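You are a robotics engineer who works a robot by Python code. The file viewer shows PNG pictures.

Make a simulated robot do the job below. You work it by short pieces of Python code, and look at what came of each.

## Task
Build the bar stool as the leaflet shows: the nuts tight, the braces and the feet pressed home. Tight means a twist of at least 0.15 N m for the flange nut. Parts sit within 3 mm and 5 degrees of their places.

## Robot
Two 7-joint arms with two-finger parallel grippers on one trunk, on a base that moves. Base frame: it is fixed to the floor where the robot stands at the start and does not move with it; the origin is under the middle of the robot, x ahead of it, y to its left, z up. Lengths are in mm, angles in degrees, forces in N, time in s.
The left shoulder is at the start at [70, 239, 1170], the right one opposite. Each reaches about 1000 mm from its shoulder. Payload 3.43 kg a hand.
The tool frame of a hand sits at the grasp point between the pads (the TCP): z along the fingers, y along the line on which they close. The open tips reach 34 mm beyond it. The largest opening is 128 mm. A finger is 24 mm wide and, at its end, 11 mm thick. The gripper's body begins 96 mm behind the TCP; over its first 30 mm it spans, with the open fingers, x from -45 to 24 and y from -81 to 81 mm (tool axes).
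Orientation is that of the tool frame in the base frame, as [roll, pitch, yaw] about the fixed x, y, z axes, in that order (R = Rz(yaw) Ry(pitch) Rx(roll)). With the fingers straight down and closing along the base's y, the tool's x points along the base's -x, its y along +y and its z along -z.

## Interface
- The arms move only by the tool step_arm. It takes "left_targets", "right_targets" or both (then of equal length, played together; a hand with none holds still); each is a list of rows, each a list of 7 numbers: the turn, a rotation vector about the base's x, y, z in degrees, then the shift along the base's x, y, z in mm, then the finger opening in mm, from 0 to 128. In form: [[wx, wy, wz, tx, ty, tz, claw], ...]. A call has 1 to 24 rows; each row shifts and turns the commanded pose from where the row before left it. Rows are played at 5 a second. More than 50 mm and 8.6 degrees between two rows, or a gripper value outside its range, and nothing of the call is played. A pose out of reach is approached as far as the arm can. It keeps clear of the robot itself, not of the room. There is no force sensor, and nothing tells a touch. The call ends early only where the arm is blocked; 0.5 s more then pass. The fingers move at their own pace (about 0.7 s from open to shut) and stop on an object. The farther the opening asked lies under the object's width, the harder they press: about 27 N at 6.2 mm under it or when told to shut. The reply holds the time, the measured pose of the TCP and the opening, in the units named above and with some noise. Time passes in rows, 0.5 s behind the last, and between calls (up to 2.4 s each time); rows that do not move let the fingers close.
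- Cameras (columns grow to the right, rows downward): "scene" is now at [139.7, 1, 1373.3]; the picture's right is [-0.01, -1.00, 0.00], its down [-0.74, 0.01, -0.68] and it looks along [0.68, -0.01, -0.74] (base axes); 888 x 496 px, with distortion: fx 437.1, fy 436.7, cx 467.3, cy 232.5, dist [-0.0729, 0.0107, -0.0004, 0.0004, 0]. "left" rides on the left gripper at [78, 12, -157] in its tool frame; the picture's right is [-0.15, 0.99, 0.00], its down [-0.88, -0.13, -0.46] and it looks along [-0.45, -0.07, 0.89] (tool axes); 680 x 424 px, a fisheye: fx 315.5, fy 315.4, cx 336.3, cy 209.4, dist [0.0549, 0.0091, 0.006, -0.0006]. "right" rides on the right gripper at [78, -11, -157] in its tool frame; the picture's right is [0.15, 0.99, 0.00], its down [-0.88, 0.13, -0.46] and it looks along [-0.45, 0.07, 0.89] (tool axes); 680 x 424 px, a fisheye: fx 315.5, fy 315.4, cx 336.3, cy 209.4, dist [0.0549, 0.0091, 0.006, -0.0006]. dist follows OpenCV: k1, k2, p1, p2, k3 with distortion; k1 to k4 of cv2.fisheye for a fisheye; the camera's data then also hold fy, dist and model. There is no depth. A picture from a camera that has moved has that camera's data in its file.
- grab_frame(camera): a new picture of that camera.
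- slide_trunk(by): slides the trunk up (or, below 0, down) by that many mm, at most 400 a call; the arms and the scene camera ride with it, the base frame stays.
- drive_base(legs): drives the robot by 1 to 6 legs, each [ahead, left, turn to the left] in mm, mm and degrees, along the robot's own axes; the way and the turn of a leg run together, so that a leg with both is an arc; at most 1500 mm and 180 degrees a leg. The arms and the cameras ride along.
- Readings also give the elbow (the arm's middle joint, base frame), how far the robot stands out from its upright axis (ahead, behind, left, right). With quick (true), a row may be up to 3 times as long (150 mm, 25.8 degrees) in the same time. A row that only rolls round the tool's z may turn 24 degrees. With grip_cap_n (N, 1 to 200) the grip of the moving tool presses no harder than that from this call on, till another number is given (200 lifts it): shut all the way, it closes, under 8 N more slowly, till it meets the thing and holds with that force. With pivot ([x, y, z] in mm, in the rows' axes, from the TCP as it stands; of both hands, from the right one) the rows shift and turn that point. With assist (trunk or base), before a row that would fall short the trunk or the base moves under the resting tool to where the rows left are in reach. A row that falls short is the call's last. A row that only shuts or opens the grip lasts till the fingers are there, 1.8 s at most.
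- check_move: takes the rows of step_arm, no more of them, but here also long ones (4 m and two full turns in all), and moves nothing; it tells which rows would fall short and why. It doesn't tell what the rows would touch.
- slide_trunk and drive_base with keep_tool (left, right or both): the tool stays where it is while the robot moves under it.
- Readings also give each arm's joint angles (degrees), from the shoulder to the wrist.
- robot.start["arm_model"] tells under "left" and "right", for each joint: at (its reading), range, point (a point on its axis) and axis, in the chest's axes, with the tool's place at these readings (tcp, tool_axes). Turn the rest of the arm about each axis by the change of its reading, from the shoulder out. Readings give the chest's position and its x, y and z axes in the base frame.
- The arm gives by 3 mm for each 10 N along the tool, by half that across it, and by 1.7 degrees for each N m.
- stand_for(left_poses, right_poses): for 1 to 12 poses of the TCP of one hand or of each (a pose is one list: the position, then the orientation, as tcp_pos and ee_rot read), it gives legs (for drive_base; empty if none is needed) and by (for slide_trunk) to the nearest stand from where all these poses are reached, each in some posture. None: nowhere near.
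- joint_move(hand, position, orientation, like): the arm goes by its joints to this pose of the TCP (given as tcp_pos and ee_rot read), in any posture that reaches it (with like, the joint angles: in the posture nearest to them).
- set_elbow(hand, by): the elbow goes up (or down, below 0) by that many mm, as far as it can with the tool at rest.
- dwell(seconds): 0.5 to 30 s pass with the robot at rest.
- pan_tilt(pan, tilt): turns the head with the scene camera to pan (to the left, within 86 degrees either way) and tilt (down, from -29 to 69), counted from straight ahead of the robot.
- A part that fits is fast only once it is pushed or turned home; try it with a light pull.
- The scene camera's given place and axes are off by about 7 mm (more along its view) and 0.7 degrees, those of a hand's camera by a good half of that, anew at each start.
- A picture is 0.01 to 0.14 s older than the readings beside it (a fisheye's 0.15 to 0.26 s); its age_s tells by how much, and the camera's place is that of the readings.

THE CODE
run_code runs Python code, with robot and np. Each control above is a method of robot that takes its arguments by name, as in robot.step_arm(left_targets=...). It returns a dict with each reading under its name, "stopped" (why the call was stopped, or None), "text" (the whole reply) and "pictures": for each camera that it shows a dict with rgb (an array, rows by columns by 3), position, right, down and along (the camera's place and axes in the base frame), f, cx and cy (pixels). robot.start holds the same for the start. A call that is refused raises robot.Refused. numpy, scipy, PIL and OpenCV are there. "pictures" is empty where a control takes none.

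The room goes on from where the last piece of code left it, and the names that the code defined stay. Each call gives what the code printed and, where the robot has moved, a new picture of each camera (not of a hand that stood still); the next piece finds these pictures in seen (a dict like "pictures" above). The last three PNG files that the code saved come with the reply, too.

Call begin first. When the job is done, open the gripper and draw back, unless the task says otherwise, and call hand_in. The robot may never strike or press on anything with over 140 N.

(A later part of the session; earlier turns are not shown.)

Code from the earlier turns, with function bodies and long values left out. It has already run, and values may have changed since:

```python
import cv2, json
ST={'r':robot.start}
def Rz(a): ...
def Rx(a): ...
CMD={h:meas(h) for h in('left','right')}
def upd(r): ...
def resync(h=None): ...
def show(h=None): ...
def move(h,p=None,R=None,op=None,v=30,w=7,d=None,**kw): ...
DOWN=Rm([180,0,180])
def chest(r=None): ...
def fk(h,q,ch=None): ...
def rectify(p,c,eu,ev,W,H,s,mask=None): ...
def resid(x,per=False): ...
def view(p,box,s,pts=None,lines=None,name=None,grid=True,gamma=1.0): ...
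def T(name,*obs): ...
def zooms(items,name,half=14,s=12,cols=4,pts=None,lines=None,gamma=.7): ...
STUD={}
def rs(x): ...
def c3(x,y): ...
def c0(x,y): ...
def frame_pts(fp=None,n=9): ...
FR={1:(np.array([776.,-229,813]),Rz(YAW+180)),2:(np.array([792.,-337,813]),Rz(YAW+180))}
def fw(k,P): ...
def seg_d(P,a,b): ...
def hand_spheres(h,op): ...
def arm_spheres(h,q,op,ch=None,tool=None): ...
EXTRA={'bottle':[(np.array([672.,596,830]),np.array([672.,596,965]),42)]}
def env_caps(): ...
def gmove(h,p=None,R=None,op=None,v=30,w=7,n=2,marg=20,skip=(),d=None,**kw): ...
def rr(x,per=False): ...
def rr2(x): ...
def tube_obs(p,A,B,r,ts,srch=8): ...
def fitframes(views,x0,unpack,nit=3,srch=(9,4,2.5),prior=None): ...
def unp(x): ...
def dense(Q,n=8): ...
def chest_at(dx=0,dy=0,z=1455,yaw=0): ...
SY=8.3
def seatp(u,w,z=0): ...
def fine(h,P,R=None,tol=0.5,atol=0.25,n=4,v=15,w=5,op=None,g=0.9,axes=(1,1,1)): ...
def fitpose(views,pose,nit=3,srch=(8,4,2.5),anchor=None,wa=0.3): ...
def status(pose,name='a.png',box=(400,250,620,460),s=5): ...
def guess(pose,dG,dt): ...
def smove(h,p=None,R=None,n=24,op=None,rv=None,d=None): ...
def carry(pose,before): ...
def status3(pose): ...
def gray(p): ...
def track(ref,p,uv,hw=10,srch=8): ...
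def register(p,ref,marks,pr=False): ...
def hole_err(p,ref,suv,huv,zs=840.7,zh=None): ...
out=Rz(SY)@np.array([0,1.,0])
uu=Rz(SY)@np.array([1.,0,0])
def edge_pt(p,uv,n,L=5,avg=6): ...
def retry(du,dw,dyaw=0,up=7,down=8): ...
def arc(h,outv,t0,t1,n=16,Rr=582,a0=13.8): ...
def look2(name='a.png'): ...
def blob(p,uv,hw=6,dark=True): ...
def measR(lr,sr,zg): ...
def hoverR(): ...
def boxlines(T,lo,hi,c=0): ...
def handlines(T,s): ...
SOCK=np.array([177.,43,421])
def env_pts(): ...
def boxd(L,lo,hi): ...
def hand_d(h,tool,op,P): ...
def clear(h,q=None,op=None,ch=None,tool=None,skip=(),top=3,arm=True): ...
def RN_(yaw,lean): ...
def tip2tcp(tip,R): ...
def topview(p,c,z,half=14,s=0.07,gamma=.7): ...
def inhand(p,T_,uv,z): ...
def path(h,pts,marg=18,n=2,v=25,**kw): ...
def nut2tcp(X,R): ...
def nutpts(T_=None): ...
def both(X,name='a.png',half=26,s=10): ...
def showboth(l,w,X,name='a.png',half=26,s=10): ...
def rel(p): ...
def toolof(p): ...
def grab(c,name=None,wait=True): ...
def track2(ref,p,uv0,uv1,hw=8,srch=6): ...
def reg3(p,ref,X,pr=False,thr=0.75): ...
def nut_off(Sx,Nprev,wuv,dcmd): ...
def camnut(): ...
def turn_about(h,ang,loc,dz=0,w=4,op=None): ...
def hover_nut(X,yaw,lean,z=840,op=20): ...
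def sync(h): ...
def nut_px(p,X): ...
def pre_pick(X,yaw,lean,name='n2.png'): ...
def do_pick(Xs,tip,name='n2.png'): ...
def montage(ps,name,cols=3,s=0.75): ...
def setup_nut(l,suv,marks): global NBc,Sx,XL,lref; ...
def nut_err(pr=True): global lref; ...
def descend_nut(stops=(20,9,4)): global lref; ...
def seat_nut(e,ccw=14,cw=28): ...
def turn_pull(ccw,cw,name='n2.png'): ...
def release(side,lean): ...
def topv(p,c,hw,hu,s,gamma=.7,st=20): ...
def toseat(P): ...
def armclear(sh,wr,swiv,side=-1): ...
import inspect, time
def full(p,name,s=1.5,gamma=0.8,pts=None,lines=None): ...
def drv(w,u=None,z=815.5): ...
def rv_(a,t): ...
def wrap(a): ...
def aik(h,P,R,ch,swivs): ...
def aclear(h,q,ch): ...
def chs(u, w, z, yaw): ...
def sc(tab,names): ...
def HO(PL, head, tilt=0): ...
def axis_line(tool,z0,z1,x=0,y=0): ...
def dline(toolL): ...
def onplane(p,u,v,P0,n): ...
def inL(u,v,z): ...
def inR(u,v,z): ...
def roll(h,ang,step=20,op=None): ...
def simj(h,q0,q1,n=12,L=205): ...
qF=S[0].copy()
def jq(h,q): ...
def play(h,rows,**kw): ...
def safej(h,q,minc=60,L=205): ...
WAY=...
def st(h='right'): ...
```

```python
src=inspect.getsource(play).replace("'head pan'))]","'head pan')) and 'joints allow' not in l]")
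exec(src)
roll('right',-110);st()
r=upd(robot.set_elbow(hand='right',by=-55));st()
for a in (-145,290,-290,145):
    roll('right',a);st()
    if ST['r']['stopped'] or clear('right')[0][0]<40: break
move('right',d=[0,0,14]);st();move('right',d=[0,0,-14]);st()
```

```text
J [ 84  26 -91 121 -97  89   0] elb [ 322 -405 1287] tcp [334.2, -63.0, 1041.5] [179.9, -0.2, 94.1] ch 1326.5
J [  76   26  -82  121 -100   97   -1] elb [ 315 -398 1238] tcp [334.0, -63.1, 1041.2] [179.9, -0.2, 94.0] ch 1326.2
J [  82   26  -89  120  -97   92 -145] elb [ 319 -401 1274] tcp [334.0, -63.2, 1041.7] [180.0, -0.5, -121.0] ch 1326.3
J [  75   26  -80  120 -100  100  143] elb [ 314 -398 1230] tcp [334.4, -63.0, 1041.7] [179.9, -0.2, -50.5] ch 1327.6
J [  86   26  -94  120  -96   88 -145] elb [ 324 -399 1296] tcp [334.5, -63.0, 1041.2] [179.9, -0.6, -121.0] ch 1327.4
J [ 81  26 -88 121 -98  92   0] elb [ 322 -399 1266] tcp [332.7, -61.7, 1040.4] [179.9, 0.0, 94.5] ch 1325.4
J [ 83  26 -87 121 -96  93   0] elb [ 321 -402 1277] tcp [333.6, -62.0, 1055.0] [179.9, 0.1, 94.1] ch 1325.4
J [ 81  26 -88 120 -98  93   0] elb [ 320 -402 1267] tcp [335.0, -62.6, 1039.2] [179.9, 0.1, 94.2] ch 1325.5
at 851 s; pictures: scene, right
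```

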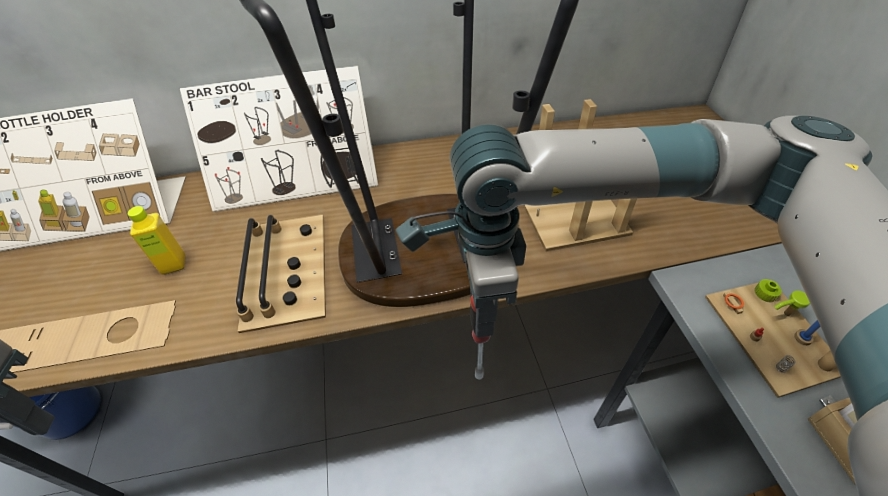

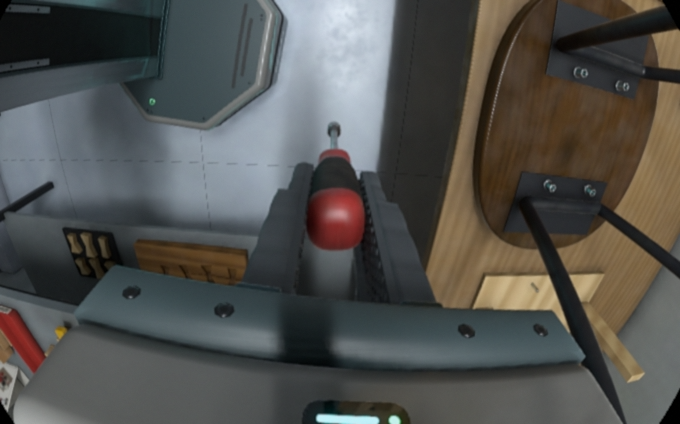

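```python
RW0=Rz(SY-90)@DOWN
print(RW0[:,0].round(2))
r=upd(robot.slide_trunk(by=-65));resync()
path('right',[(np.array([280,-200,1100.]),RW0),(seatp(-260,-400,400)-[291,0,0],RW0)],marg=25,n=4);st()
path('left',[(np.array([230,440,1100.]),Rz(SY)@DOWN)],marg=25,n=4);st('left')
for h in ('left','right'):
    c,Rc=chest();print(h,[clear(h,ST['r'][h+'_joint angles'],ch=(c+[dx,0,0],Rc),top=1) for dx in (100,200,291)])
print(EXTRA['posts'])
```

```text
[-0.14  0.99  0.  ]
[-415. -164.  272.] elb [-501. -489.  449.] [(138, ('wrist', 'frame2')), (157, ('body', 'frame2'))]
[-546. -358.  400.] elb [-751. -577.  475.] [(312, ('body', 'frame2')), (334, ('cam', 'frame2'))]
J [110  82 -69 134 -57 115 -38] elb [   5 -660 1305] tcp [177.5, -413.7, 1230.7] [180.0, -0.4, 98.4] ch 1262.6
[-371.  477.  269.] elb [-579.  736.  437.] [(302, ('body', 'frame1')), (306, ('wrist', 'frame1'))]
J [  79   87  -64  135  100 -101   57] elb [ -14  665 1267] tcp [229.7, 438.4, 1099.7] [179.7, 0.1, -171.9] ch 1261.2
left [[(252, ('body', 'frame1'))], [(208, ('wrist', 'frame1'))], [(177, ('wrist', 'frame1'))]]
right [[(250, ('body', 'frame2'))], [(179, ('cam', 'frame2'))], [(142, ('cam', 'frame2'))]]
[(array([ 900.34732167, -287.33163362,  813.        ]), array([ 900.34732167, -287.33163362,  995.        ]), 11), (array([ 919.13369366, -284.490467  ,  813.        ]), array([ 919.13369366, -284.490467  ,  995.        ]), 11), (array([ 678.86588357, -320.82749268,  813.        ]), array([ 678.86588357, -320.82749268,  995.        ]), 11), (array([ 660.07951159, -323.6686593 ,  813.        ]), array([ 660.07951159, -323.6686593 ,  995.        ]), 11), (array([ 914.9185359 , -395.69001359,  813.        ]), array([ 914.9185359 , -395.69001359,  995.        ]), 11), (array([ 933.70490788, -392.84884697,  813.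        ]), array([ 933.70490788, -392.84884697,  995.        ]), 11), (array([ 693.43709779, -429.18587265,  813.        ]), array([ 693.43709779, -429.18587265,  995.        ]), 11), (array([ 674.65072581, -432.02703926,  813.        ]), array([ 674.65072581, -432.02703926,  995.        ]), 11)]
at 863 s; pictures: scene, right, left
```

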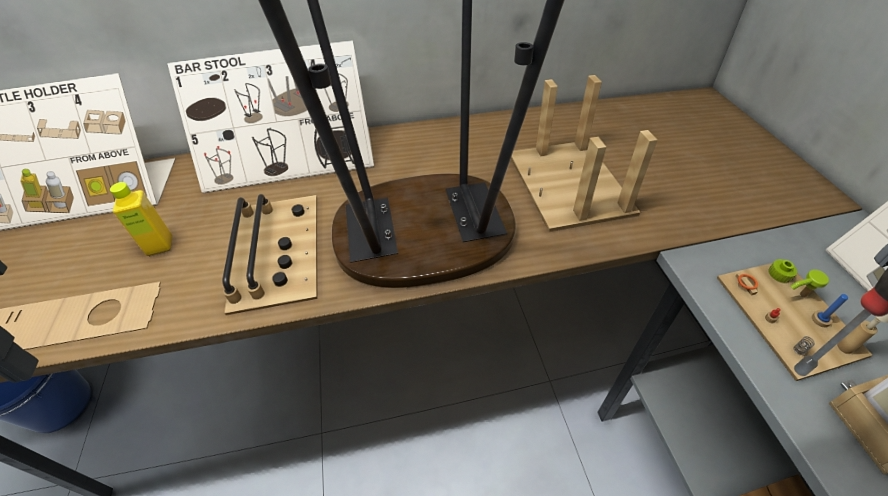

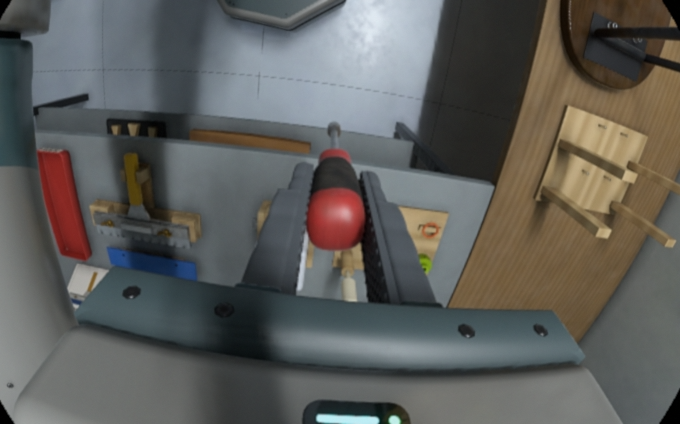

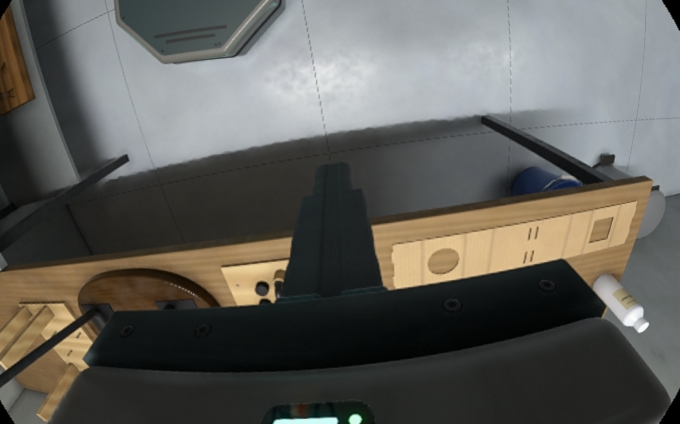

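```python
r=upd(robot.drive_base(legs=[[285,0,0]]));resync();show('right');show('left')
ps=grab('scene')
full(ps,'a.png',lines=[frame_line for frame_line in []],pts=np.array([np.r_[STUD[k][:2],851] for k in STUD]+[fw(k,SOCK*[s,1,1]) for k in FR for s in (-1,1)]))
print([toseat(a).round() for a,b,_ in EXTRA['posts']])
```

```text
right [475.7, -414.2, 1230.0] [-179.9, -0.4, 98.5] op 28.9 J [110.2, 81.7, -69.1, 134.4, -56.6, 115.3, -37.5] elb [302.7, -660.3, 1304.1]
t 865.1 chest [156.3, -1.1, 1260.9] base [150.3, 2.3, 0.1] stopped None
left [524.0, 438.9, 1100.9] [179.7, 0.0, -171.8] op 0.1 J [78.8, 86.6, -63.6, 134.6, 100.1, -101.4, 57.2] elb [279.1, 663.9, 1267.8]
t 865.1 chest [156.3, -1.1, 1260.9] base [150.3, 2.3, 0.1] stopped None
[array([ 188., -338.,  -17.]), array([ 207., -338.,  -17.]), array([ -36., -339.,  -17.]), array([ -55., -339.,  -17.]), array([ 187., -447.,  -17.]), array([ 206., -447.,  -17.]), array([ -37., -448.,  -17.]), array([ -56., -448.,  -17.])]
at 866 s; pictures: scene, right, left, a.png
```

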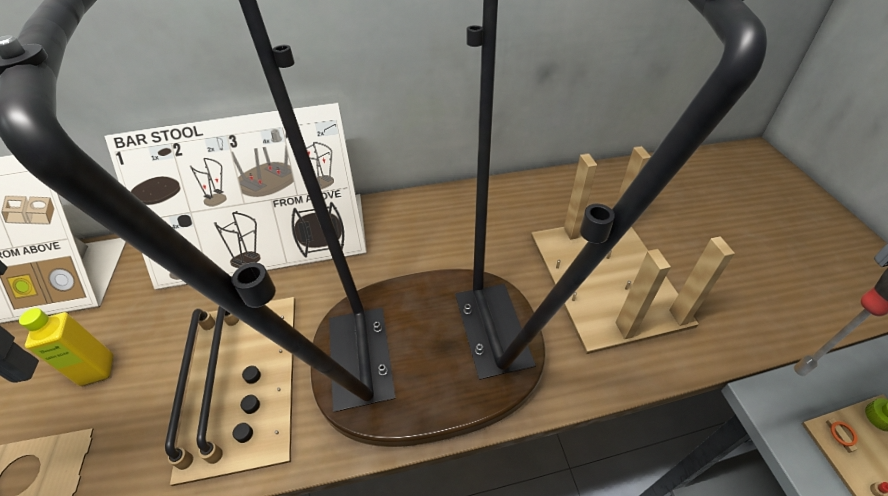

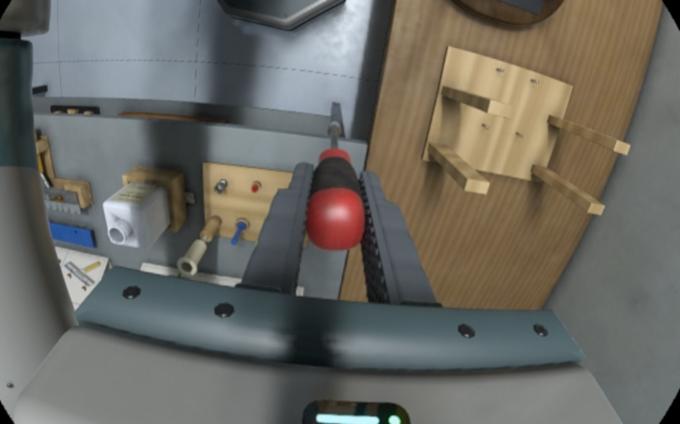

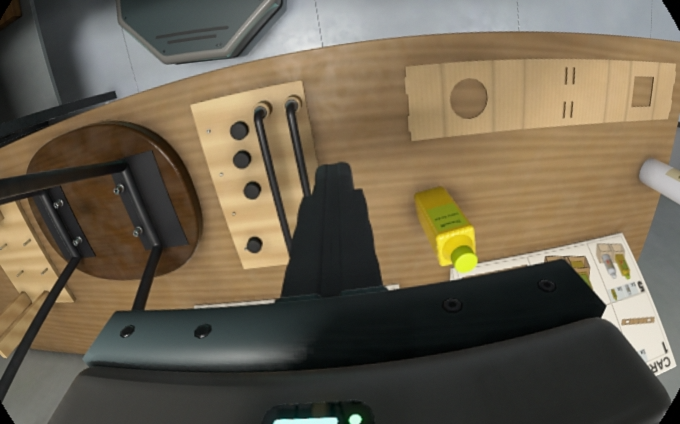

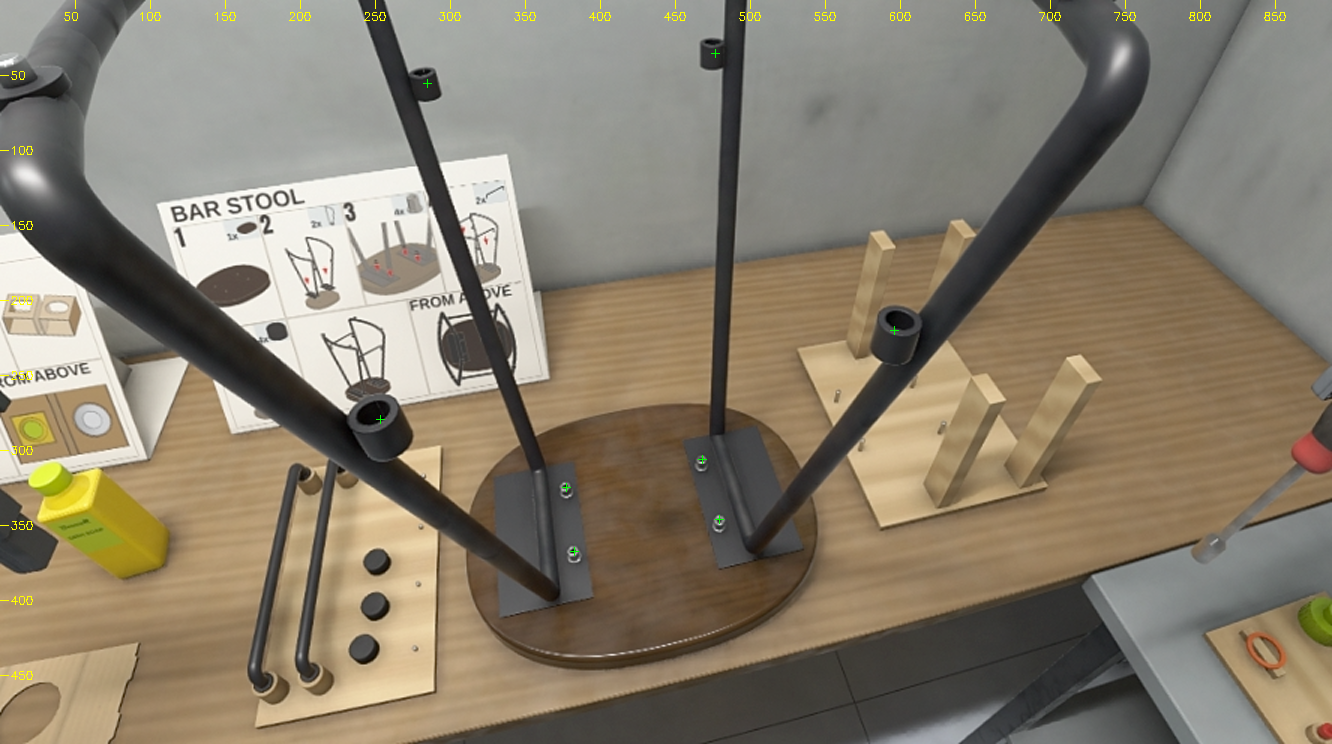

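```python
def LO(lean,yaw=0): return Rz(SY+yaw)@Rx(-lean)@DOWN
for P,R in [(seatp(30,165,85),LO(25)),(seatp(30,90,65),LO(42)),(seatp(30,40,55),LO(50)),(seatp(28,30,60),LO(58))]:
    S=[(sw,q.round(),clear('left',q,0,tool=(P,R),top=2)) for sw,q,m in aik('left',P,R,chest(),(0,15)) if q[4]>0];print(toseat(P).round(),S)
ok=path('left',[(seatp(-20,350,250),LO(0)),(seatp(30,260,170),LO(20)),(seatp(30,165,95),LO(30)),(seatp(30,90,70),LO(42))],marg=18);st('left')
```

```text
[ 30. 165.  85.] [(0, array([ 71.,  56., -87., 118.,  83., -60.,  68.]), [(44, ('finger', 'frame1')), (60, ('body', 'frame1'))]), (15, array([  90.,   54., -112.,  118.,   88.,  -46.,   70.]), [(44, ('finger', 'frame1')), (60, ('body', 'frame1'))])]
[30. 90. 65.] [(0, array([ 64.,  52., -87., 114.,  87., -42.,  62.]), [(24, ('finger', 'frame1')), (32, ('body', 'frame1'))]), (15, array([  82.,   50., -111.,  114.,   93.,  -28.,   62.]), [(24, ('finger', 'frame1')), (32, ('body', 'frame1'))])]
[30. 40. 55.] [(0, array([ 63.,  48., -89., 110.,  90., -32.,  59.]), [(14, ('body', 'frame1')), (38, ('finger', 'frame1'))]), (15, array([  78.,   46., -111.,  110.,   98.,  -18.,   56.]), [(14, ('body', 'frame1')), (38, ('finger', 'frame1'))])]
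[28. 30. 60.] [(0, array([ 60.,  48., -88., 109., 101., -25.,  45.]), [(14, ('body', 'frame1')), (39, ('cam', 'frame1'))]), (15, array([  75.,   46., -110.,  109.,  123.,  -13.,   29.]), [(14, ('body', 'frame1')), (39, ('cam', 'frame1'))])]
[-23. 351. 248.] elb [-179.  640.  407.] [(105, ('wrist', 'frame1')), (113, ('fore', 'frame1'))]
[ 29. 258. 168.] elb [-157.  619.  361.] [(123, ('body', 'frame1')), (127, ('finger', 'frame1'))]
[ 30. 164.  92.] elb [-136.  582.  296.] [(43, ('finger', 'frame1')), (64, ('body', 'frame1'))]
[28. 89. 69.] elb [-125.  550.  252.] [(27, ('finger', 'frame1')), (33, ('body', 'frame1'))]
J [ 50  50 -68 115  82 -53  62] elb [ 462  545 1082] tcp [680.6, 112.3, 899.5] [-138.2, -0.1, -171.8] ch 1266.6
at 877 s; pictures: scene, left
```

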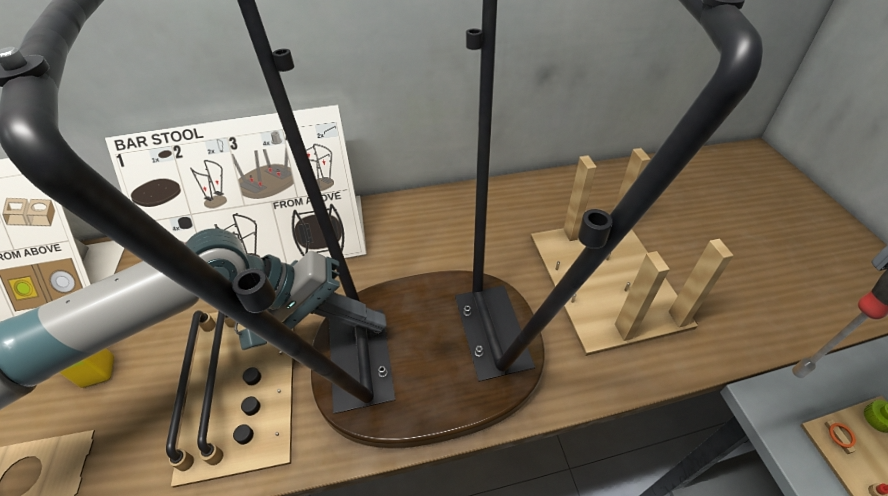

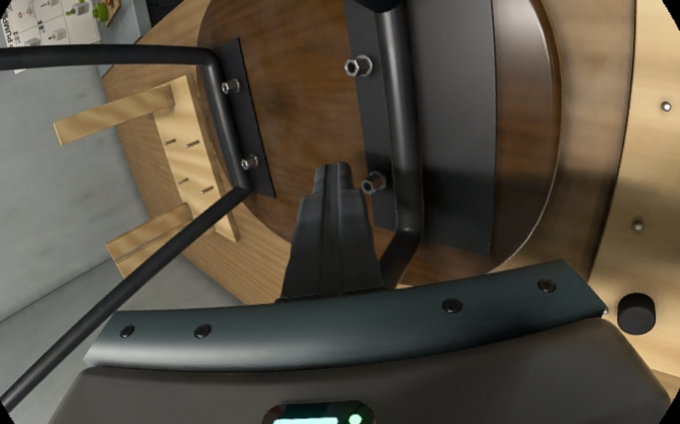

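```python
ok=path('left',[(seatp(25,28,66),LO(53))],marg=14,v=15);st('left')
LOBS=(CMD['left'][0].copy(),CMD['left'][1].copy())
DL=205.
def tipP(u,w,z,lean=0,yaw=-90):
    R=Rz(SY)@Rx(lean)@Rz(yaw)@DOWN;return seatp(u,w,z)-R[:,2]*DL,R
INR=[tipP(-150,-330,195,8),tipP(10,-270,190,15),tipP(15,-200,120,25),tipP(10,-140,55,27),tipP(10,-70,36,24),tipP(0,-60,32,10),tipP(-39.7,-77.7,32,0)]
for P,R in INR:
    S=[(sw,q.round().astype(int).tolist(),clear('right',q,29,tool=(P,R),top=1)) for sw,q,m in aik('right',P,R,chest(),(0,15)) if q[5]>0];print(toseat(P).round(),S)
pl=grab('left');NL0=pl
zooms([(pl,np.r_[STUD[k][:2],843]) for k in ('RN','RF')],'a.png',half=22,s=14,cols=2,pts=np.array([np.r_[STUD[k][:2],z] for k in ('RN','RF') for z in (832.5,851)]))
```

```text
[23. 28. 64.] elb [-129.  520.  214.] [(20, ('body', 'frame1')), (30, ('cam', 'frame1'))]
J [ 45  44 -66 112  82 -44  59] elb [ 462  516 1045] tcp [684.2, 51.1, 894.7] [-127.2, 0.0, -171.4] ch 1266.6
[-150. -359.  398.] [(0, [142, 69, -118, 123, -58, 92, -46], [(84, ('cam', 'frame2'))]), (0, [-38, 111, 62, 123, -58, 92, -46], [(84, ('cam', 'frame2'))]), (15, [162, 61, -146, 123, -53, 81, -54], [(84, ('cam', 'frame2'))]), (15, [-18, 119, 34, 123, -53, 81, -54], [(84, ('cam', 'frame2'))])]
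[  10. -323.  388.] [(0, [114, 54, -97, 98, -62, 91, -52], [(50, ('cam', 'frame2'))]), (0, [-66, 126, 83, 98, -62, 91, -52], [(50, ('cam', 'frame2'))]), (15, [130, 51, -120, 98, -53, 81, -59], [(50, ('cam', 'frame2'))]), (15, [-50, 129, 60, 98, -53, 81, -59], [(50, ('cam', 'frame2'))])]
[  15. -287.  306.] [(0, [102, 56, -94, 102, -62, 79, -53], [(75, ('cam', 'frame2'))]), (15, [119, 53, -119, 102, -53, 69, -60], [(75, ('cam', 'frame2'))]), (15, [-61, 127, 61, 102, -53, 69, -60], [(75, ('cam', 'frame2'))])]
[  10. -233.  238.] [(0, [92, 54, -90, 108, -69, 72, -47], [(43, ('held', 'frame2'))]), (15, [109, 51, -115, 108, -60, 60, -54], [(43, ('held', 'frame2'))])]
[  10. -153.  223.] [(0, [90, 45, -90, 111, -77, 70, -34], [(26, ('held', 'frame2'))]), (15, [105, 43, -111, 111, -68, 57, -39], [(26, ('held', 'frame2'))])]
[ -0. -96. 234.] [(0, [93, 32, -89, 113, -84, 82, -18], [(34, ('held', 'frame2'))]), (15, [106, 31, -106, 113, -77, 69, -20], [(29, ('fore', 'frame2'))])]
[-40. -78. 237.] [(0, [93, 26, -88, 118, -86, 92, -6], [(20, ('held', 'frame2'))]), (15, [106, 25, -103, 118, -80, 78, -8], [(11, ('fore', 'frame2'))])]
at 879 s; pictures: scene, left, a.png
```

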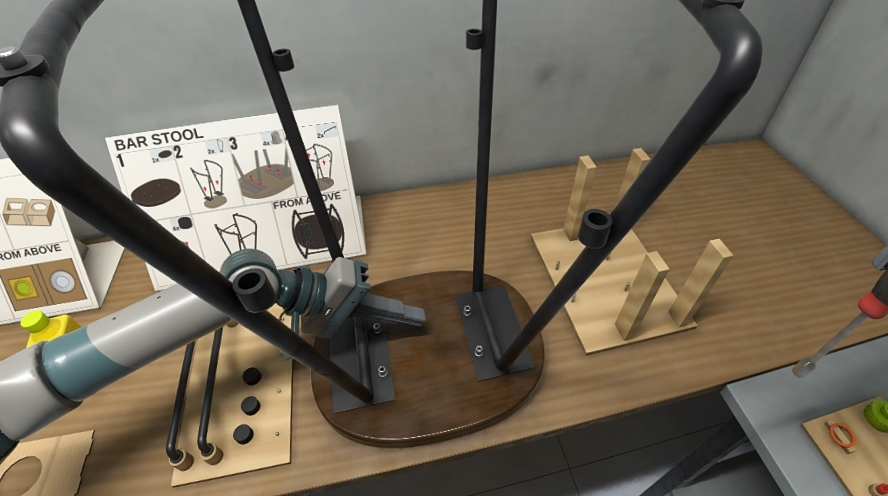

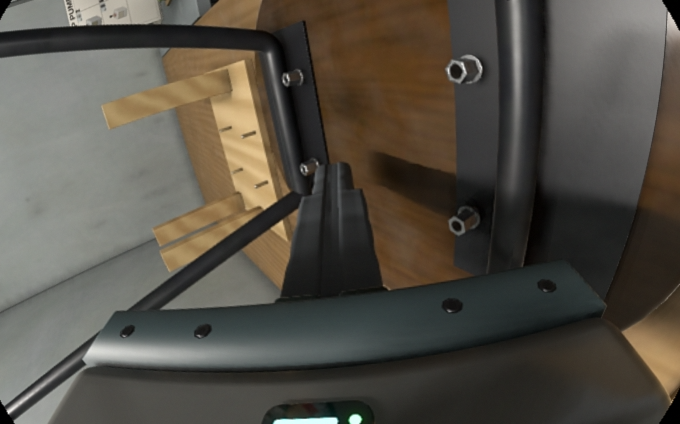

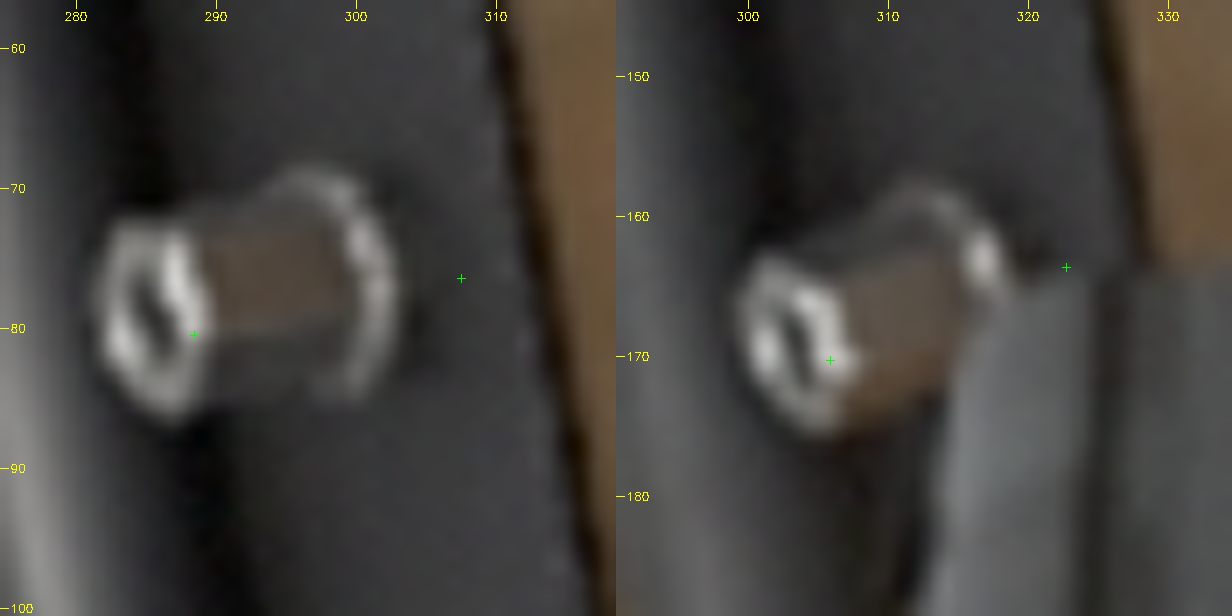

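```python
ok=path('right',INR[:5],marg=18);st()
```

```text
[-151. -357.  397.] elb [-370. -605.  486.] [(84, ('cam', 'frame2')), (84, ('held', 'posts'))]
[   9. -319.  388.] elb [-254. -557.  489.] [(46, ('cam', 'frame2')), (72, ('held', 'posts'))]
[  13. -284.  304.] elb [-263. -566.  443.] [(73, ('cam', 'frame2')), (96, ('held', 'posts'))]
[  11. -231.  237.] elb [-248. -556.  402.] [(41, ('held', 'frame2')), (106, ('finger', 'posts'))]
[   8. -154.  222.] elb [-201. -518.  403.] [(25, ('held', 'frame2')), (73, ('wrist', 'frame2'))]
J [ 83  45 -80 113 -80  76 -32] elb [ 541 -522 1233] tcp [695.9, -131.4, 1052.0] [179.8, -24.0, 98.2] ch 1266.7
at 893 s; pictures: scene, right
```

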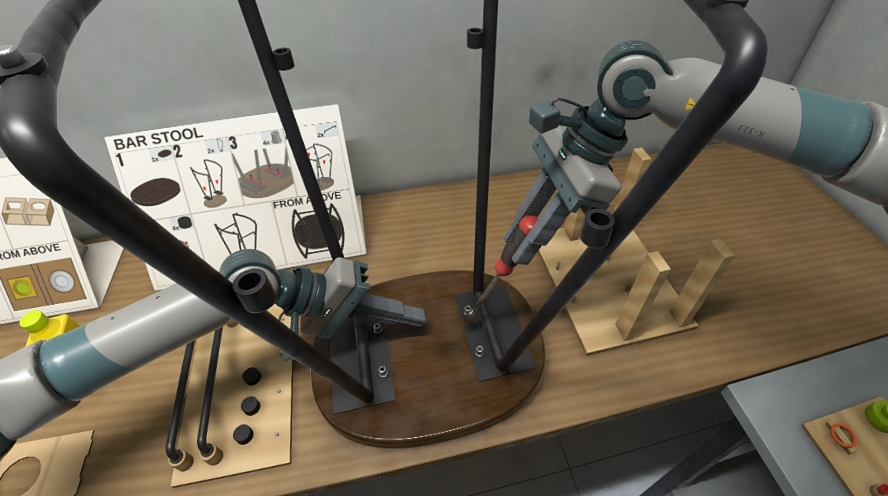

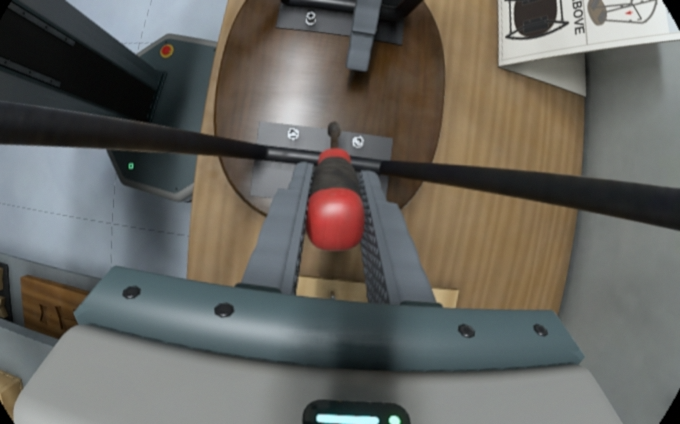

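```python
ok=path('right',[tipP(0,-65,34,12),tipP(-20,-70,33,0),tipP(-39.7,-77.7,32,0)],marg=15,v=15,skip=('held',));st()
print(clear('right',skip=('held',),top=5))
pl=grab('left');pr=grab('right')
N=np.r_[STUD['RN'][:2],851]
montage([view(pl,(240,50,320,110),10,gamma=.7),view(pr,(310,105,360,150),13.3,gamma=.7,pts=[N])],'a.png',2,1)
```

```text
[  -0. -107.  234.] elb [-142. -463.  430.] [(31, ('held', 'frame2')), (52, ('fore', 'frame2'))]
[-19. -67. 238.] elb [-100. -395.  461.] [(29, ('held', 'frame2')), (43, ('fore', 'frame2'))]
[-40. -76. 236.] elb [-106. -412.  460.] [(21, ('held', 'frame2')), (44, ('fore', 'frame2'))]
J [ 93  26 -87 120 -86  92  -4] elb [ 620 -403 1290] tcp [637.3, -61.6, 1066.5] [179.9, 0.0, 98.0] ch 1266.0
[(44, ('fore', 'frame2')), (47, ('body', 'frame2')), (55, ('finger', 'frame2')), (74, ('wrist', 'frame2')), (80, ('elbow', 'frame2'))]
at 900 s; pictures: scene, right, a.png
```

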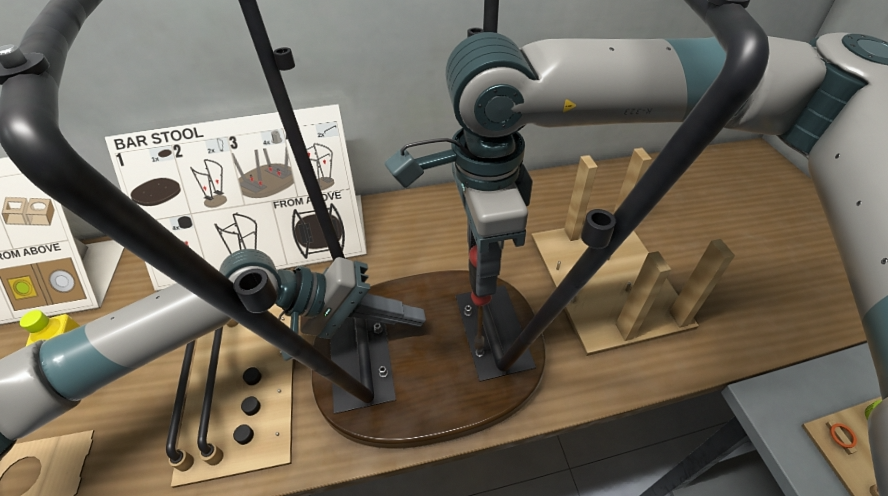

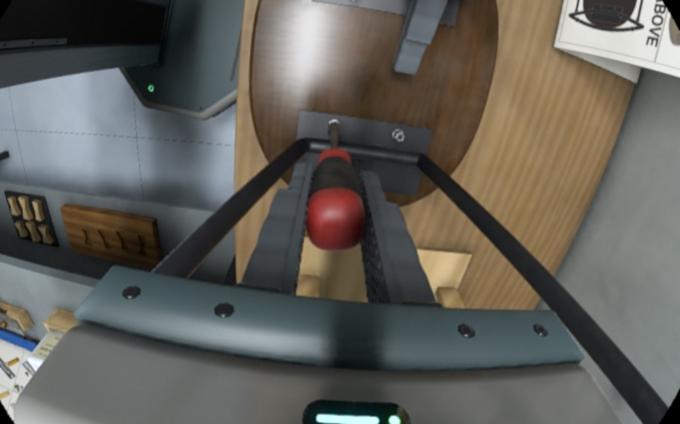

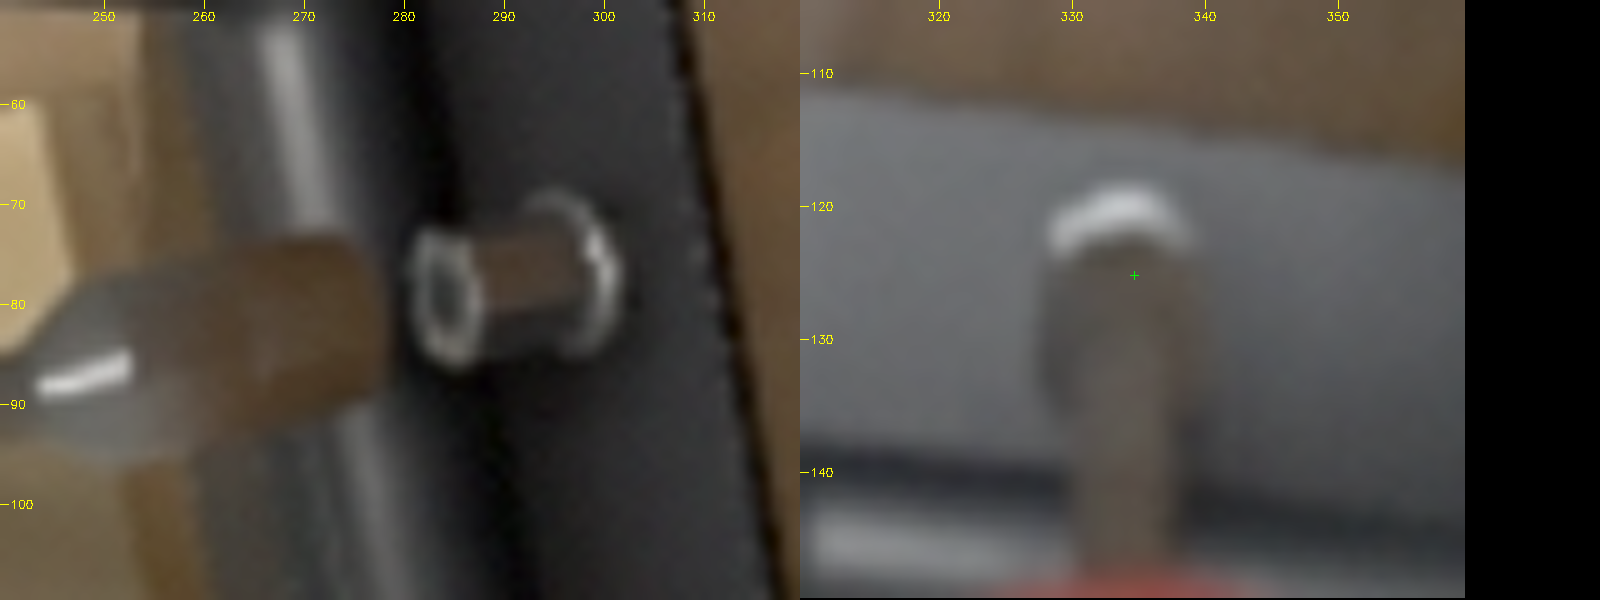

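```python
def sidev(p,C,hw=14,z0=828,z1=880,s=0.08,gamma=.65):
    C=np.array([C[0],C[1],(z0+z1)/2]);d=C-np.array(p['position']);d[2]=0;d/=np.linalg.norm(d);ex=np.cross(d,[0,0,1.])
    W,H=int(2*hw/s),int((z1-z0)/s);im=rectify(p,C,ex,np.array([0,0,-1.]),W,H,s);im=(255*(im/255.)**gamma).astype(np.uint8).copy()
    for z in range(int(z0)//5*5+5,int(z1),5):
        a=int(H/2-(z-C[2])/s);cv2.line(im,(0,a),(10,a),(255,255,0));cv2.putText(im,str(z),(12,a+4),0,.38,(255,255,0));cv2.line(im,(W-10,a),(W,a),(255,255,0))
    for x in (-10,-5,0,5,10):
        a=int(W/2+x/s)
        for y in range(0,H,24): cv2.line(im,(a,y),(a,y+2),(0,255,0))
    return im
def rzoom(p): return view(p,(320,110,348,145),12.5,gamma=.7)
O=[(pl,pr)]
for a in (-86,180,-240):
    roll('right',a);st();print(clear('right',skip=('held',),top=2))
    O.append((grab('left'),grab('right')))
    if ST['r']['stopped']: break
montage([sidev(a,STUD['RN']) for a,b in O],'a.png',4,1);montage([rzoom(b) for a,b in O],'b.png',4,1)
```

```text
J [ 92  26 -86 120 -86  94 -90] elb [ 622 -399 1280] tcp [634.6, -62.3, 1066.5] [179.8, 0.1, -176.0] ch 1266.4
[(26, ('cam', 'frame2')), (48, ('fore', 'frame2'))]
J [ 96  26 -90 120 -84  89  89] elb [ 617 -400 1307] tcp [635.3, -63.2, 1067.8] [-180.0, 0.4, 4.4] ch 1264.2
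[(37, ('fore', 'frame2')), (58, ('finger', 'frame2'))]
J [  91   26  -85  120  -86   95 -150] elb [ 620 -401 1276] tcp [635.0, -62.2, 1067.7] [-179.8, -0.2, -115.7] ch 1264.1
[(48, ('fore', 'frame2')), (57, ('cam', 'frame2'))]
at 909 s; pictures: scene, right, a.png, b.png
```

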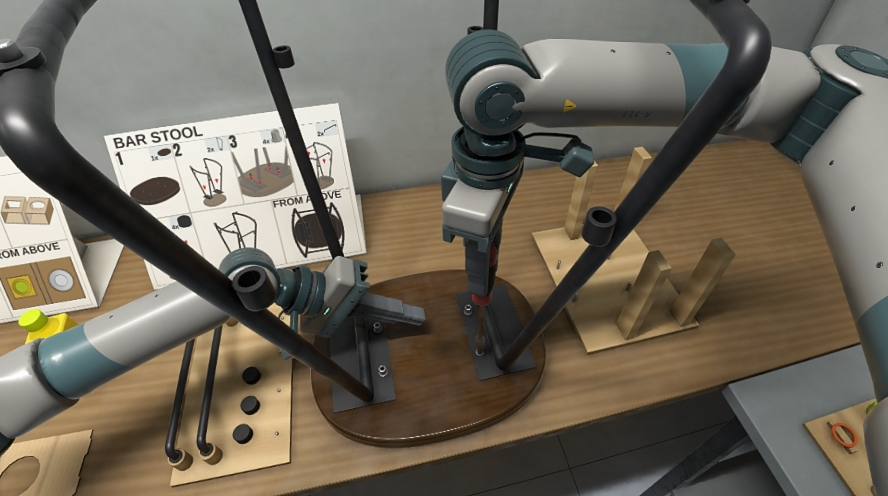

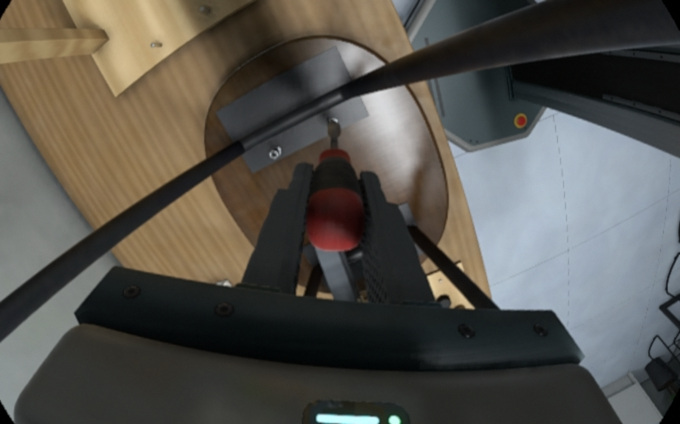

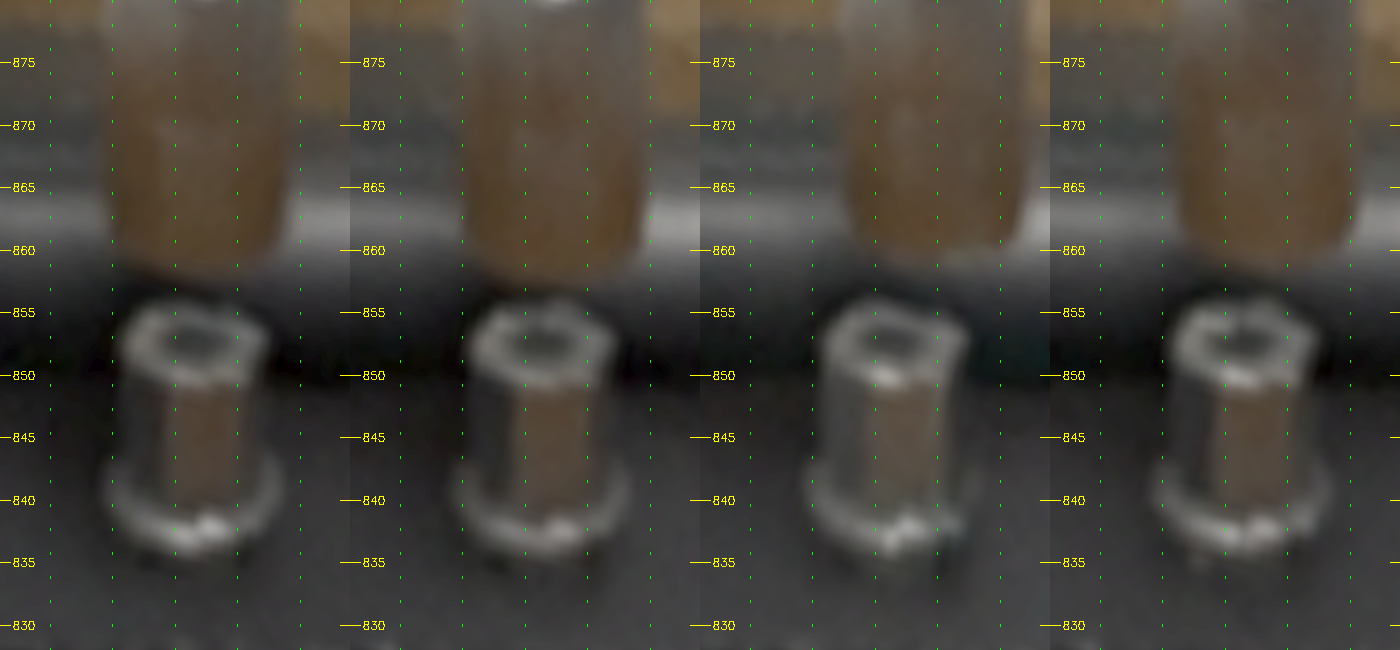

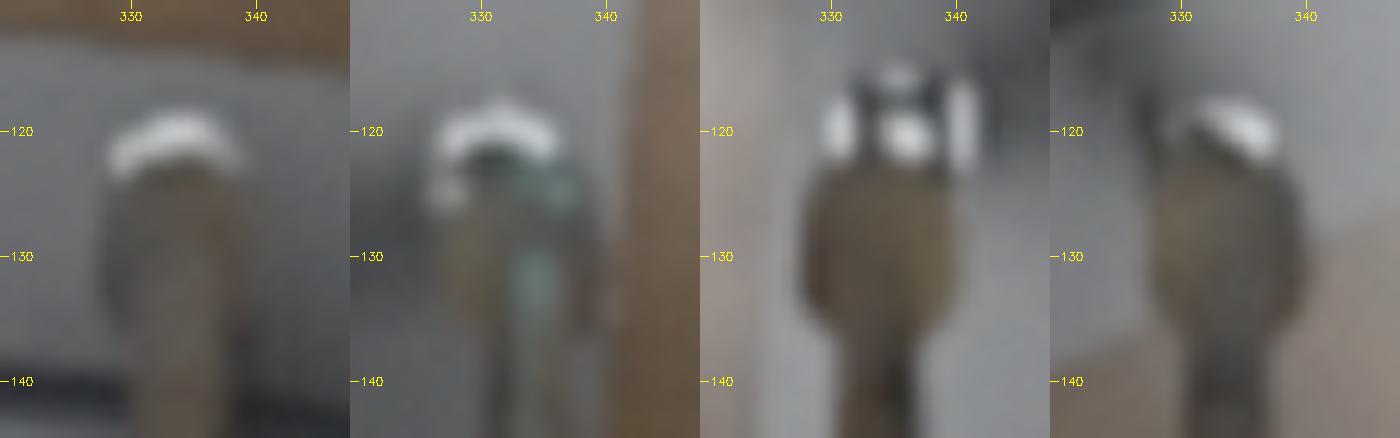

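```python
roll('right',150,step=20);roll('right',-94,step=20);st()
O=[(grab('left'),grab('right'))]
move('right',d=-out*1.5+uu*0.5+[0,0,-3],v=2);st()
O.append((grab('left'),grab('right')))
def showO(O,k,z0=828,z1=875):
    montage([sidev(a,STUD[k],z0=z0,z1=z1) for a,b in O],'a.png',5,1)
    if O[0][1] is not None: montage([rzoom(b) for a,b in O],'b.png',5,1)
showO(O,'RN')
```

```text
J [ 92  26 -86 120 -86  94 -94] elb [ 622 -402 1281] tcp [635.9, -61.6, 1067.5] [179.8, 0.0, -171.9] ch 1260.8
J [ 92  26 -86 120 -86  93 -94] elb [ 619 -403 1278] tcp [635.1, -63.1, 1064.5] [179.9, -0.2, -172.0] ch 1260.9
at 916 s; pictures: scene, right, a.png, b.png
```

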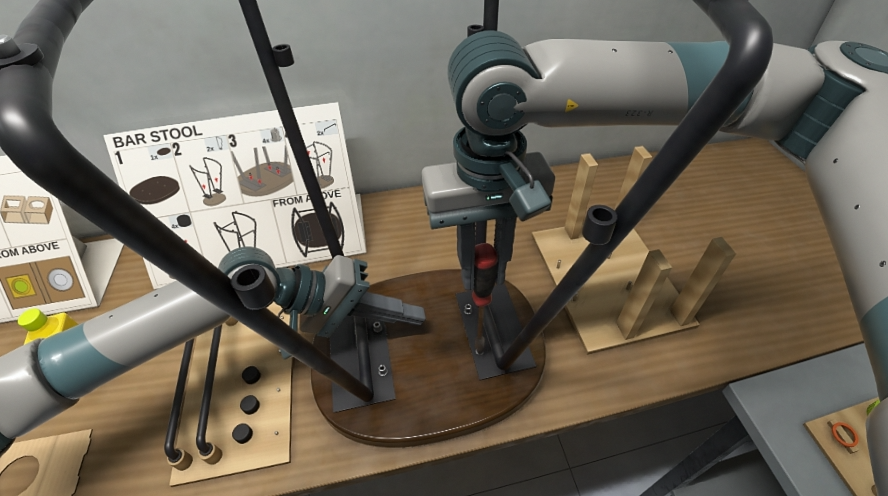

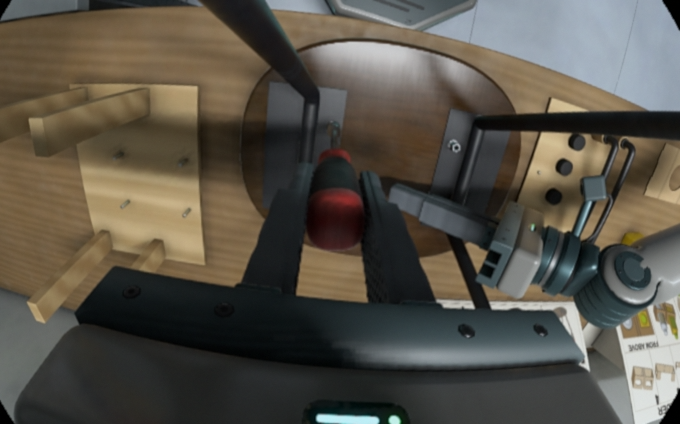

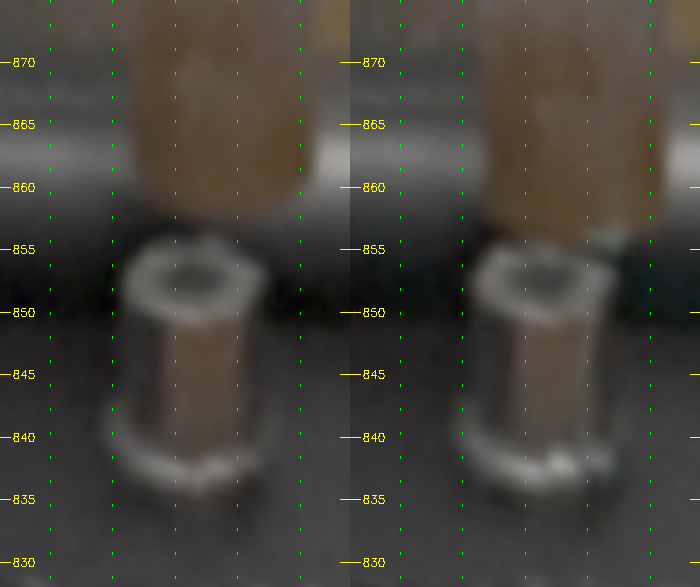

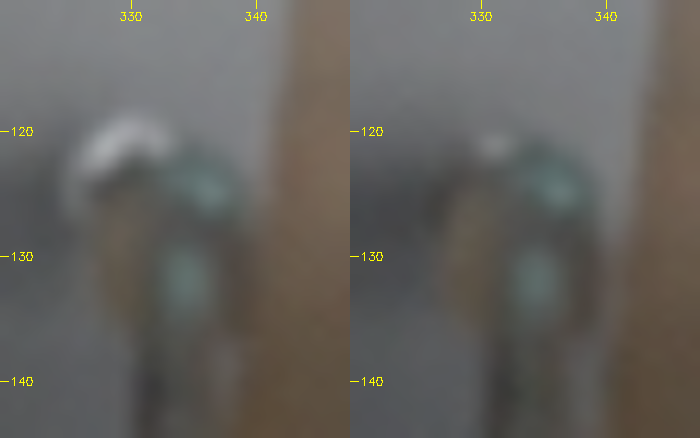

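```python
pA=O[-1][1]
move('right',d=out*16+uu*6+[0,0,3],v=8);st()
pB=grab('right')
C0=seatp(-39.7,-77.7,0)
def tv(p,z,hw=40,hu=50,s=0.16,C=None):
    C=C0 if C is None else C
    return topv(p,[C[0],C[1],z],hw,hu,s,st=10)
montage([tv(pA,832.5),tv(pB,832.5),tv(pB,851)],'a.png',3,1)
```

```text
J [ 92  24 -86 118 -86  94 -94] elb [ 625 -386 1283] tcp [639.1, -48.3, 1066.9] [179.9, -0.2, -172.0] ch 1260.9
at 918 s; pictures: scene, right, a.png
```

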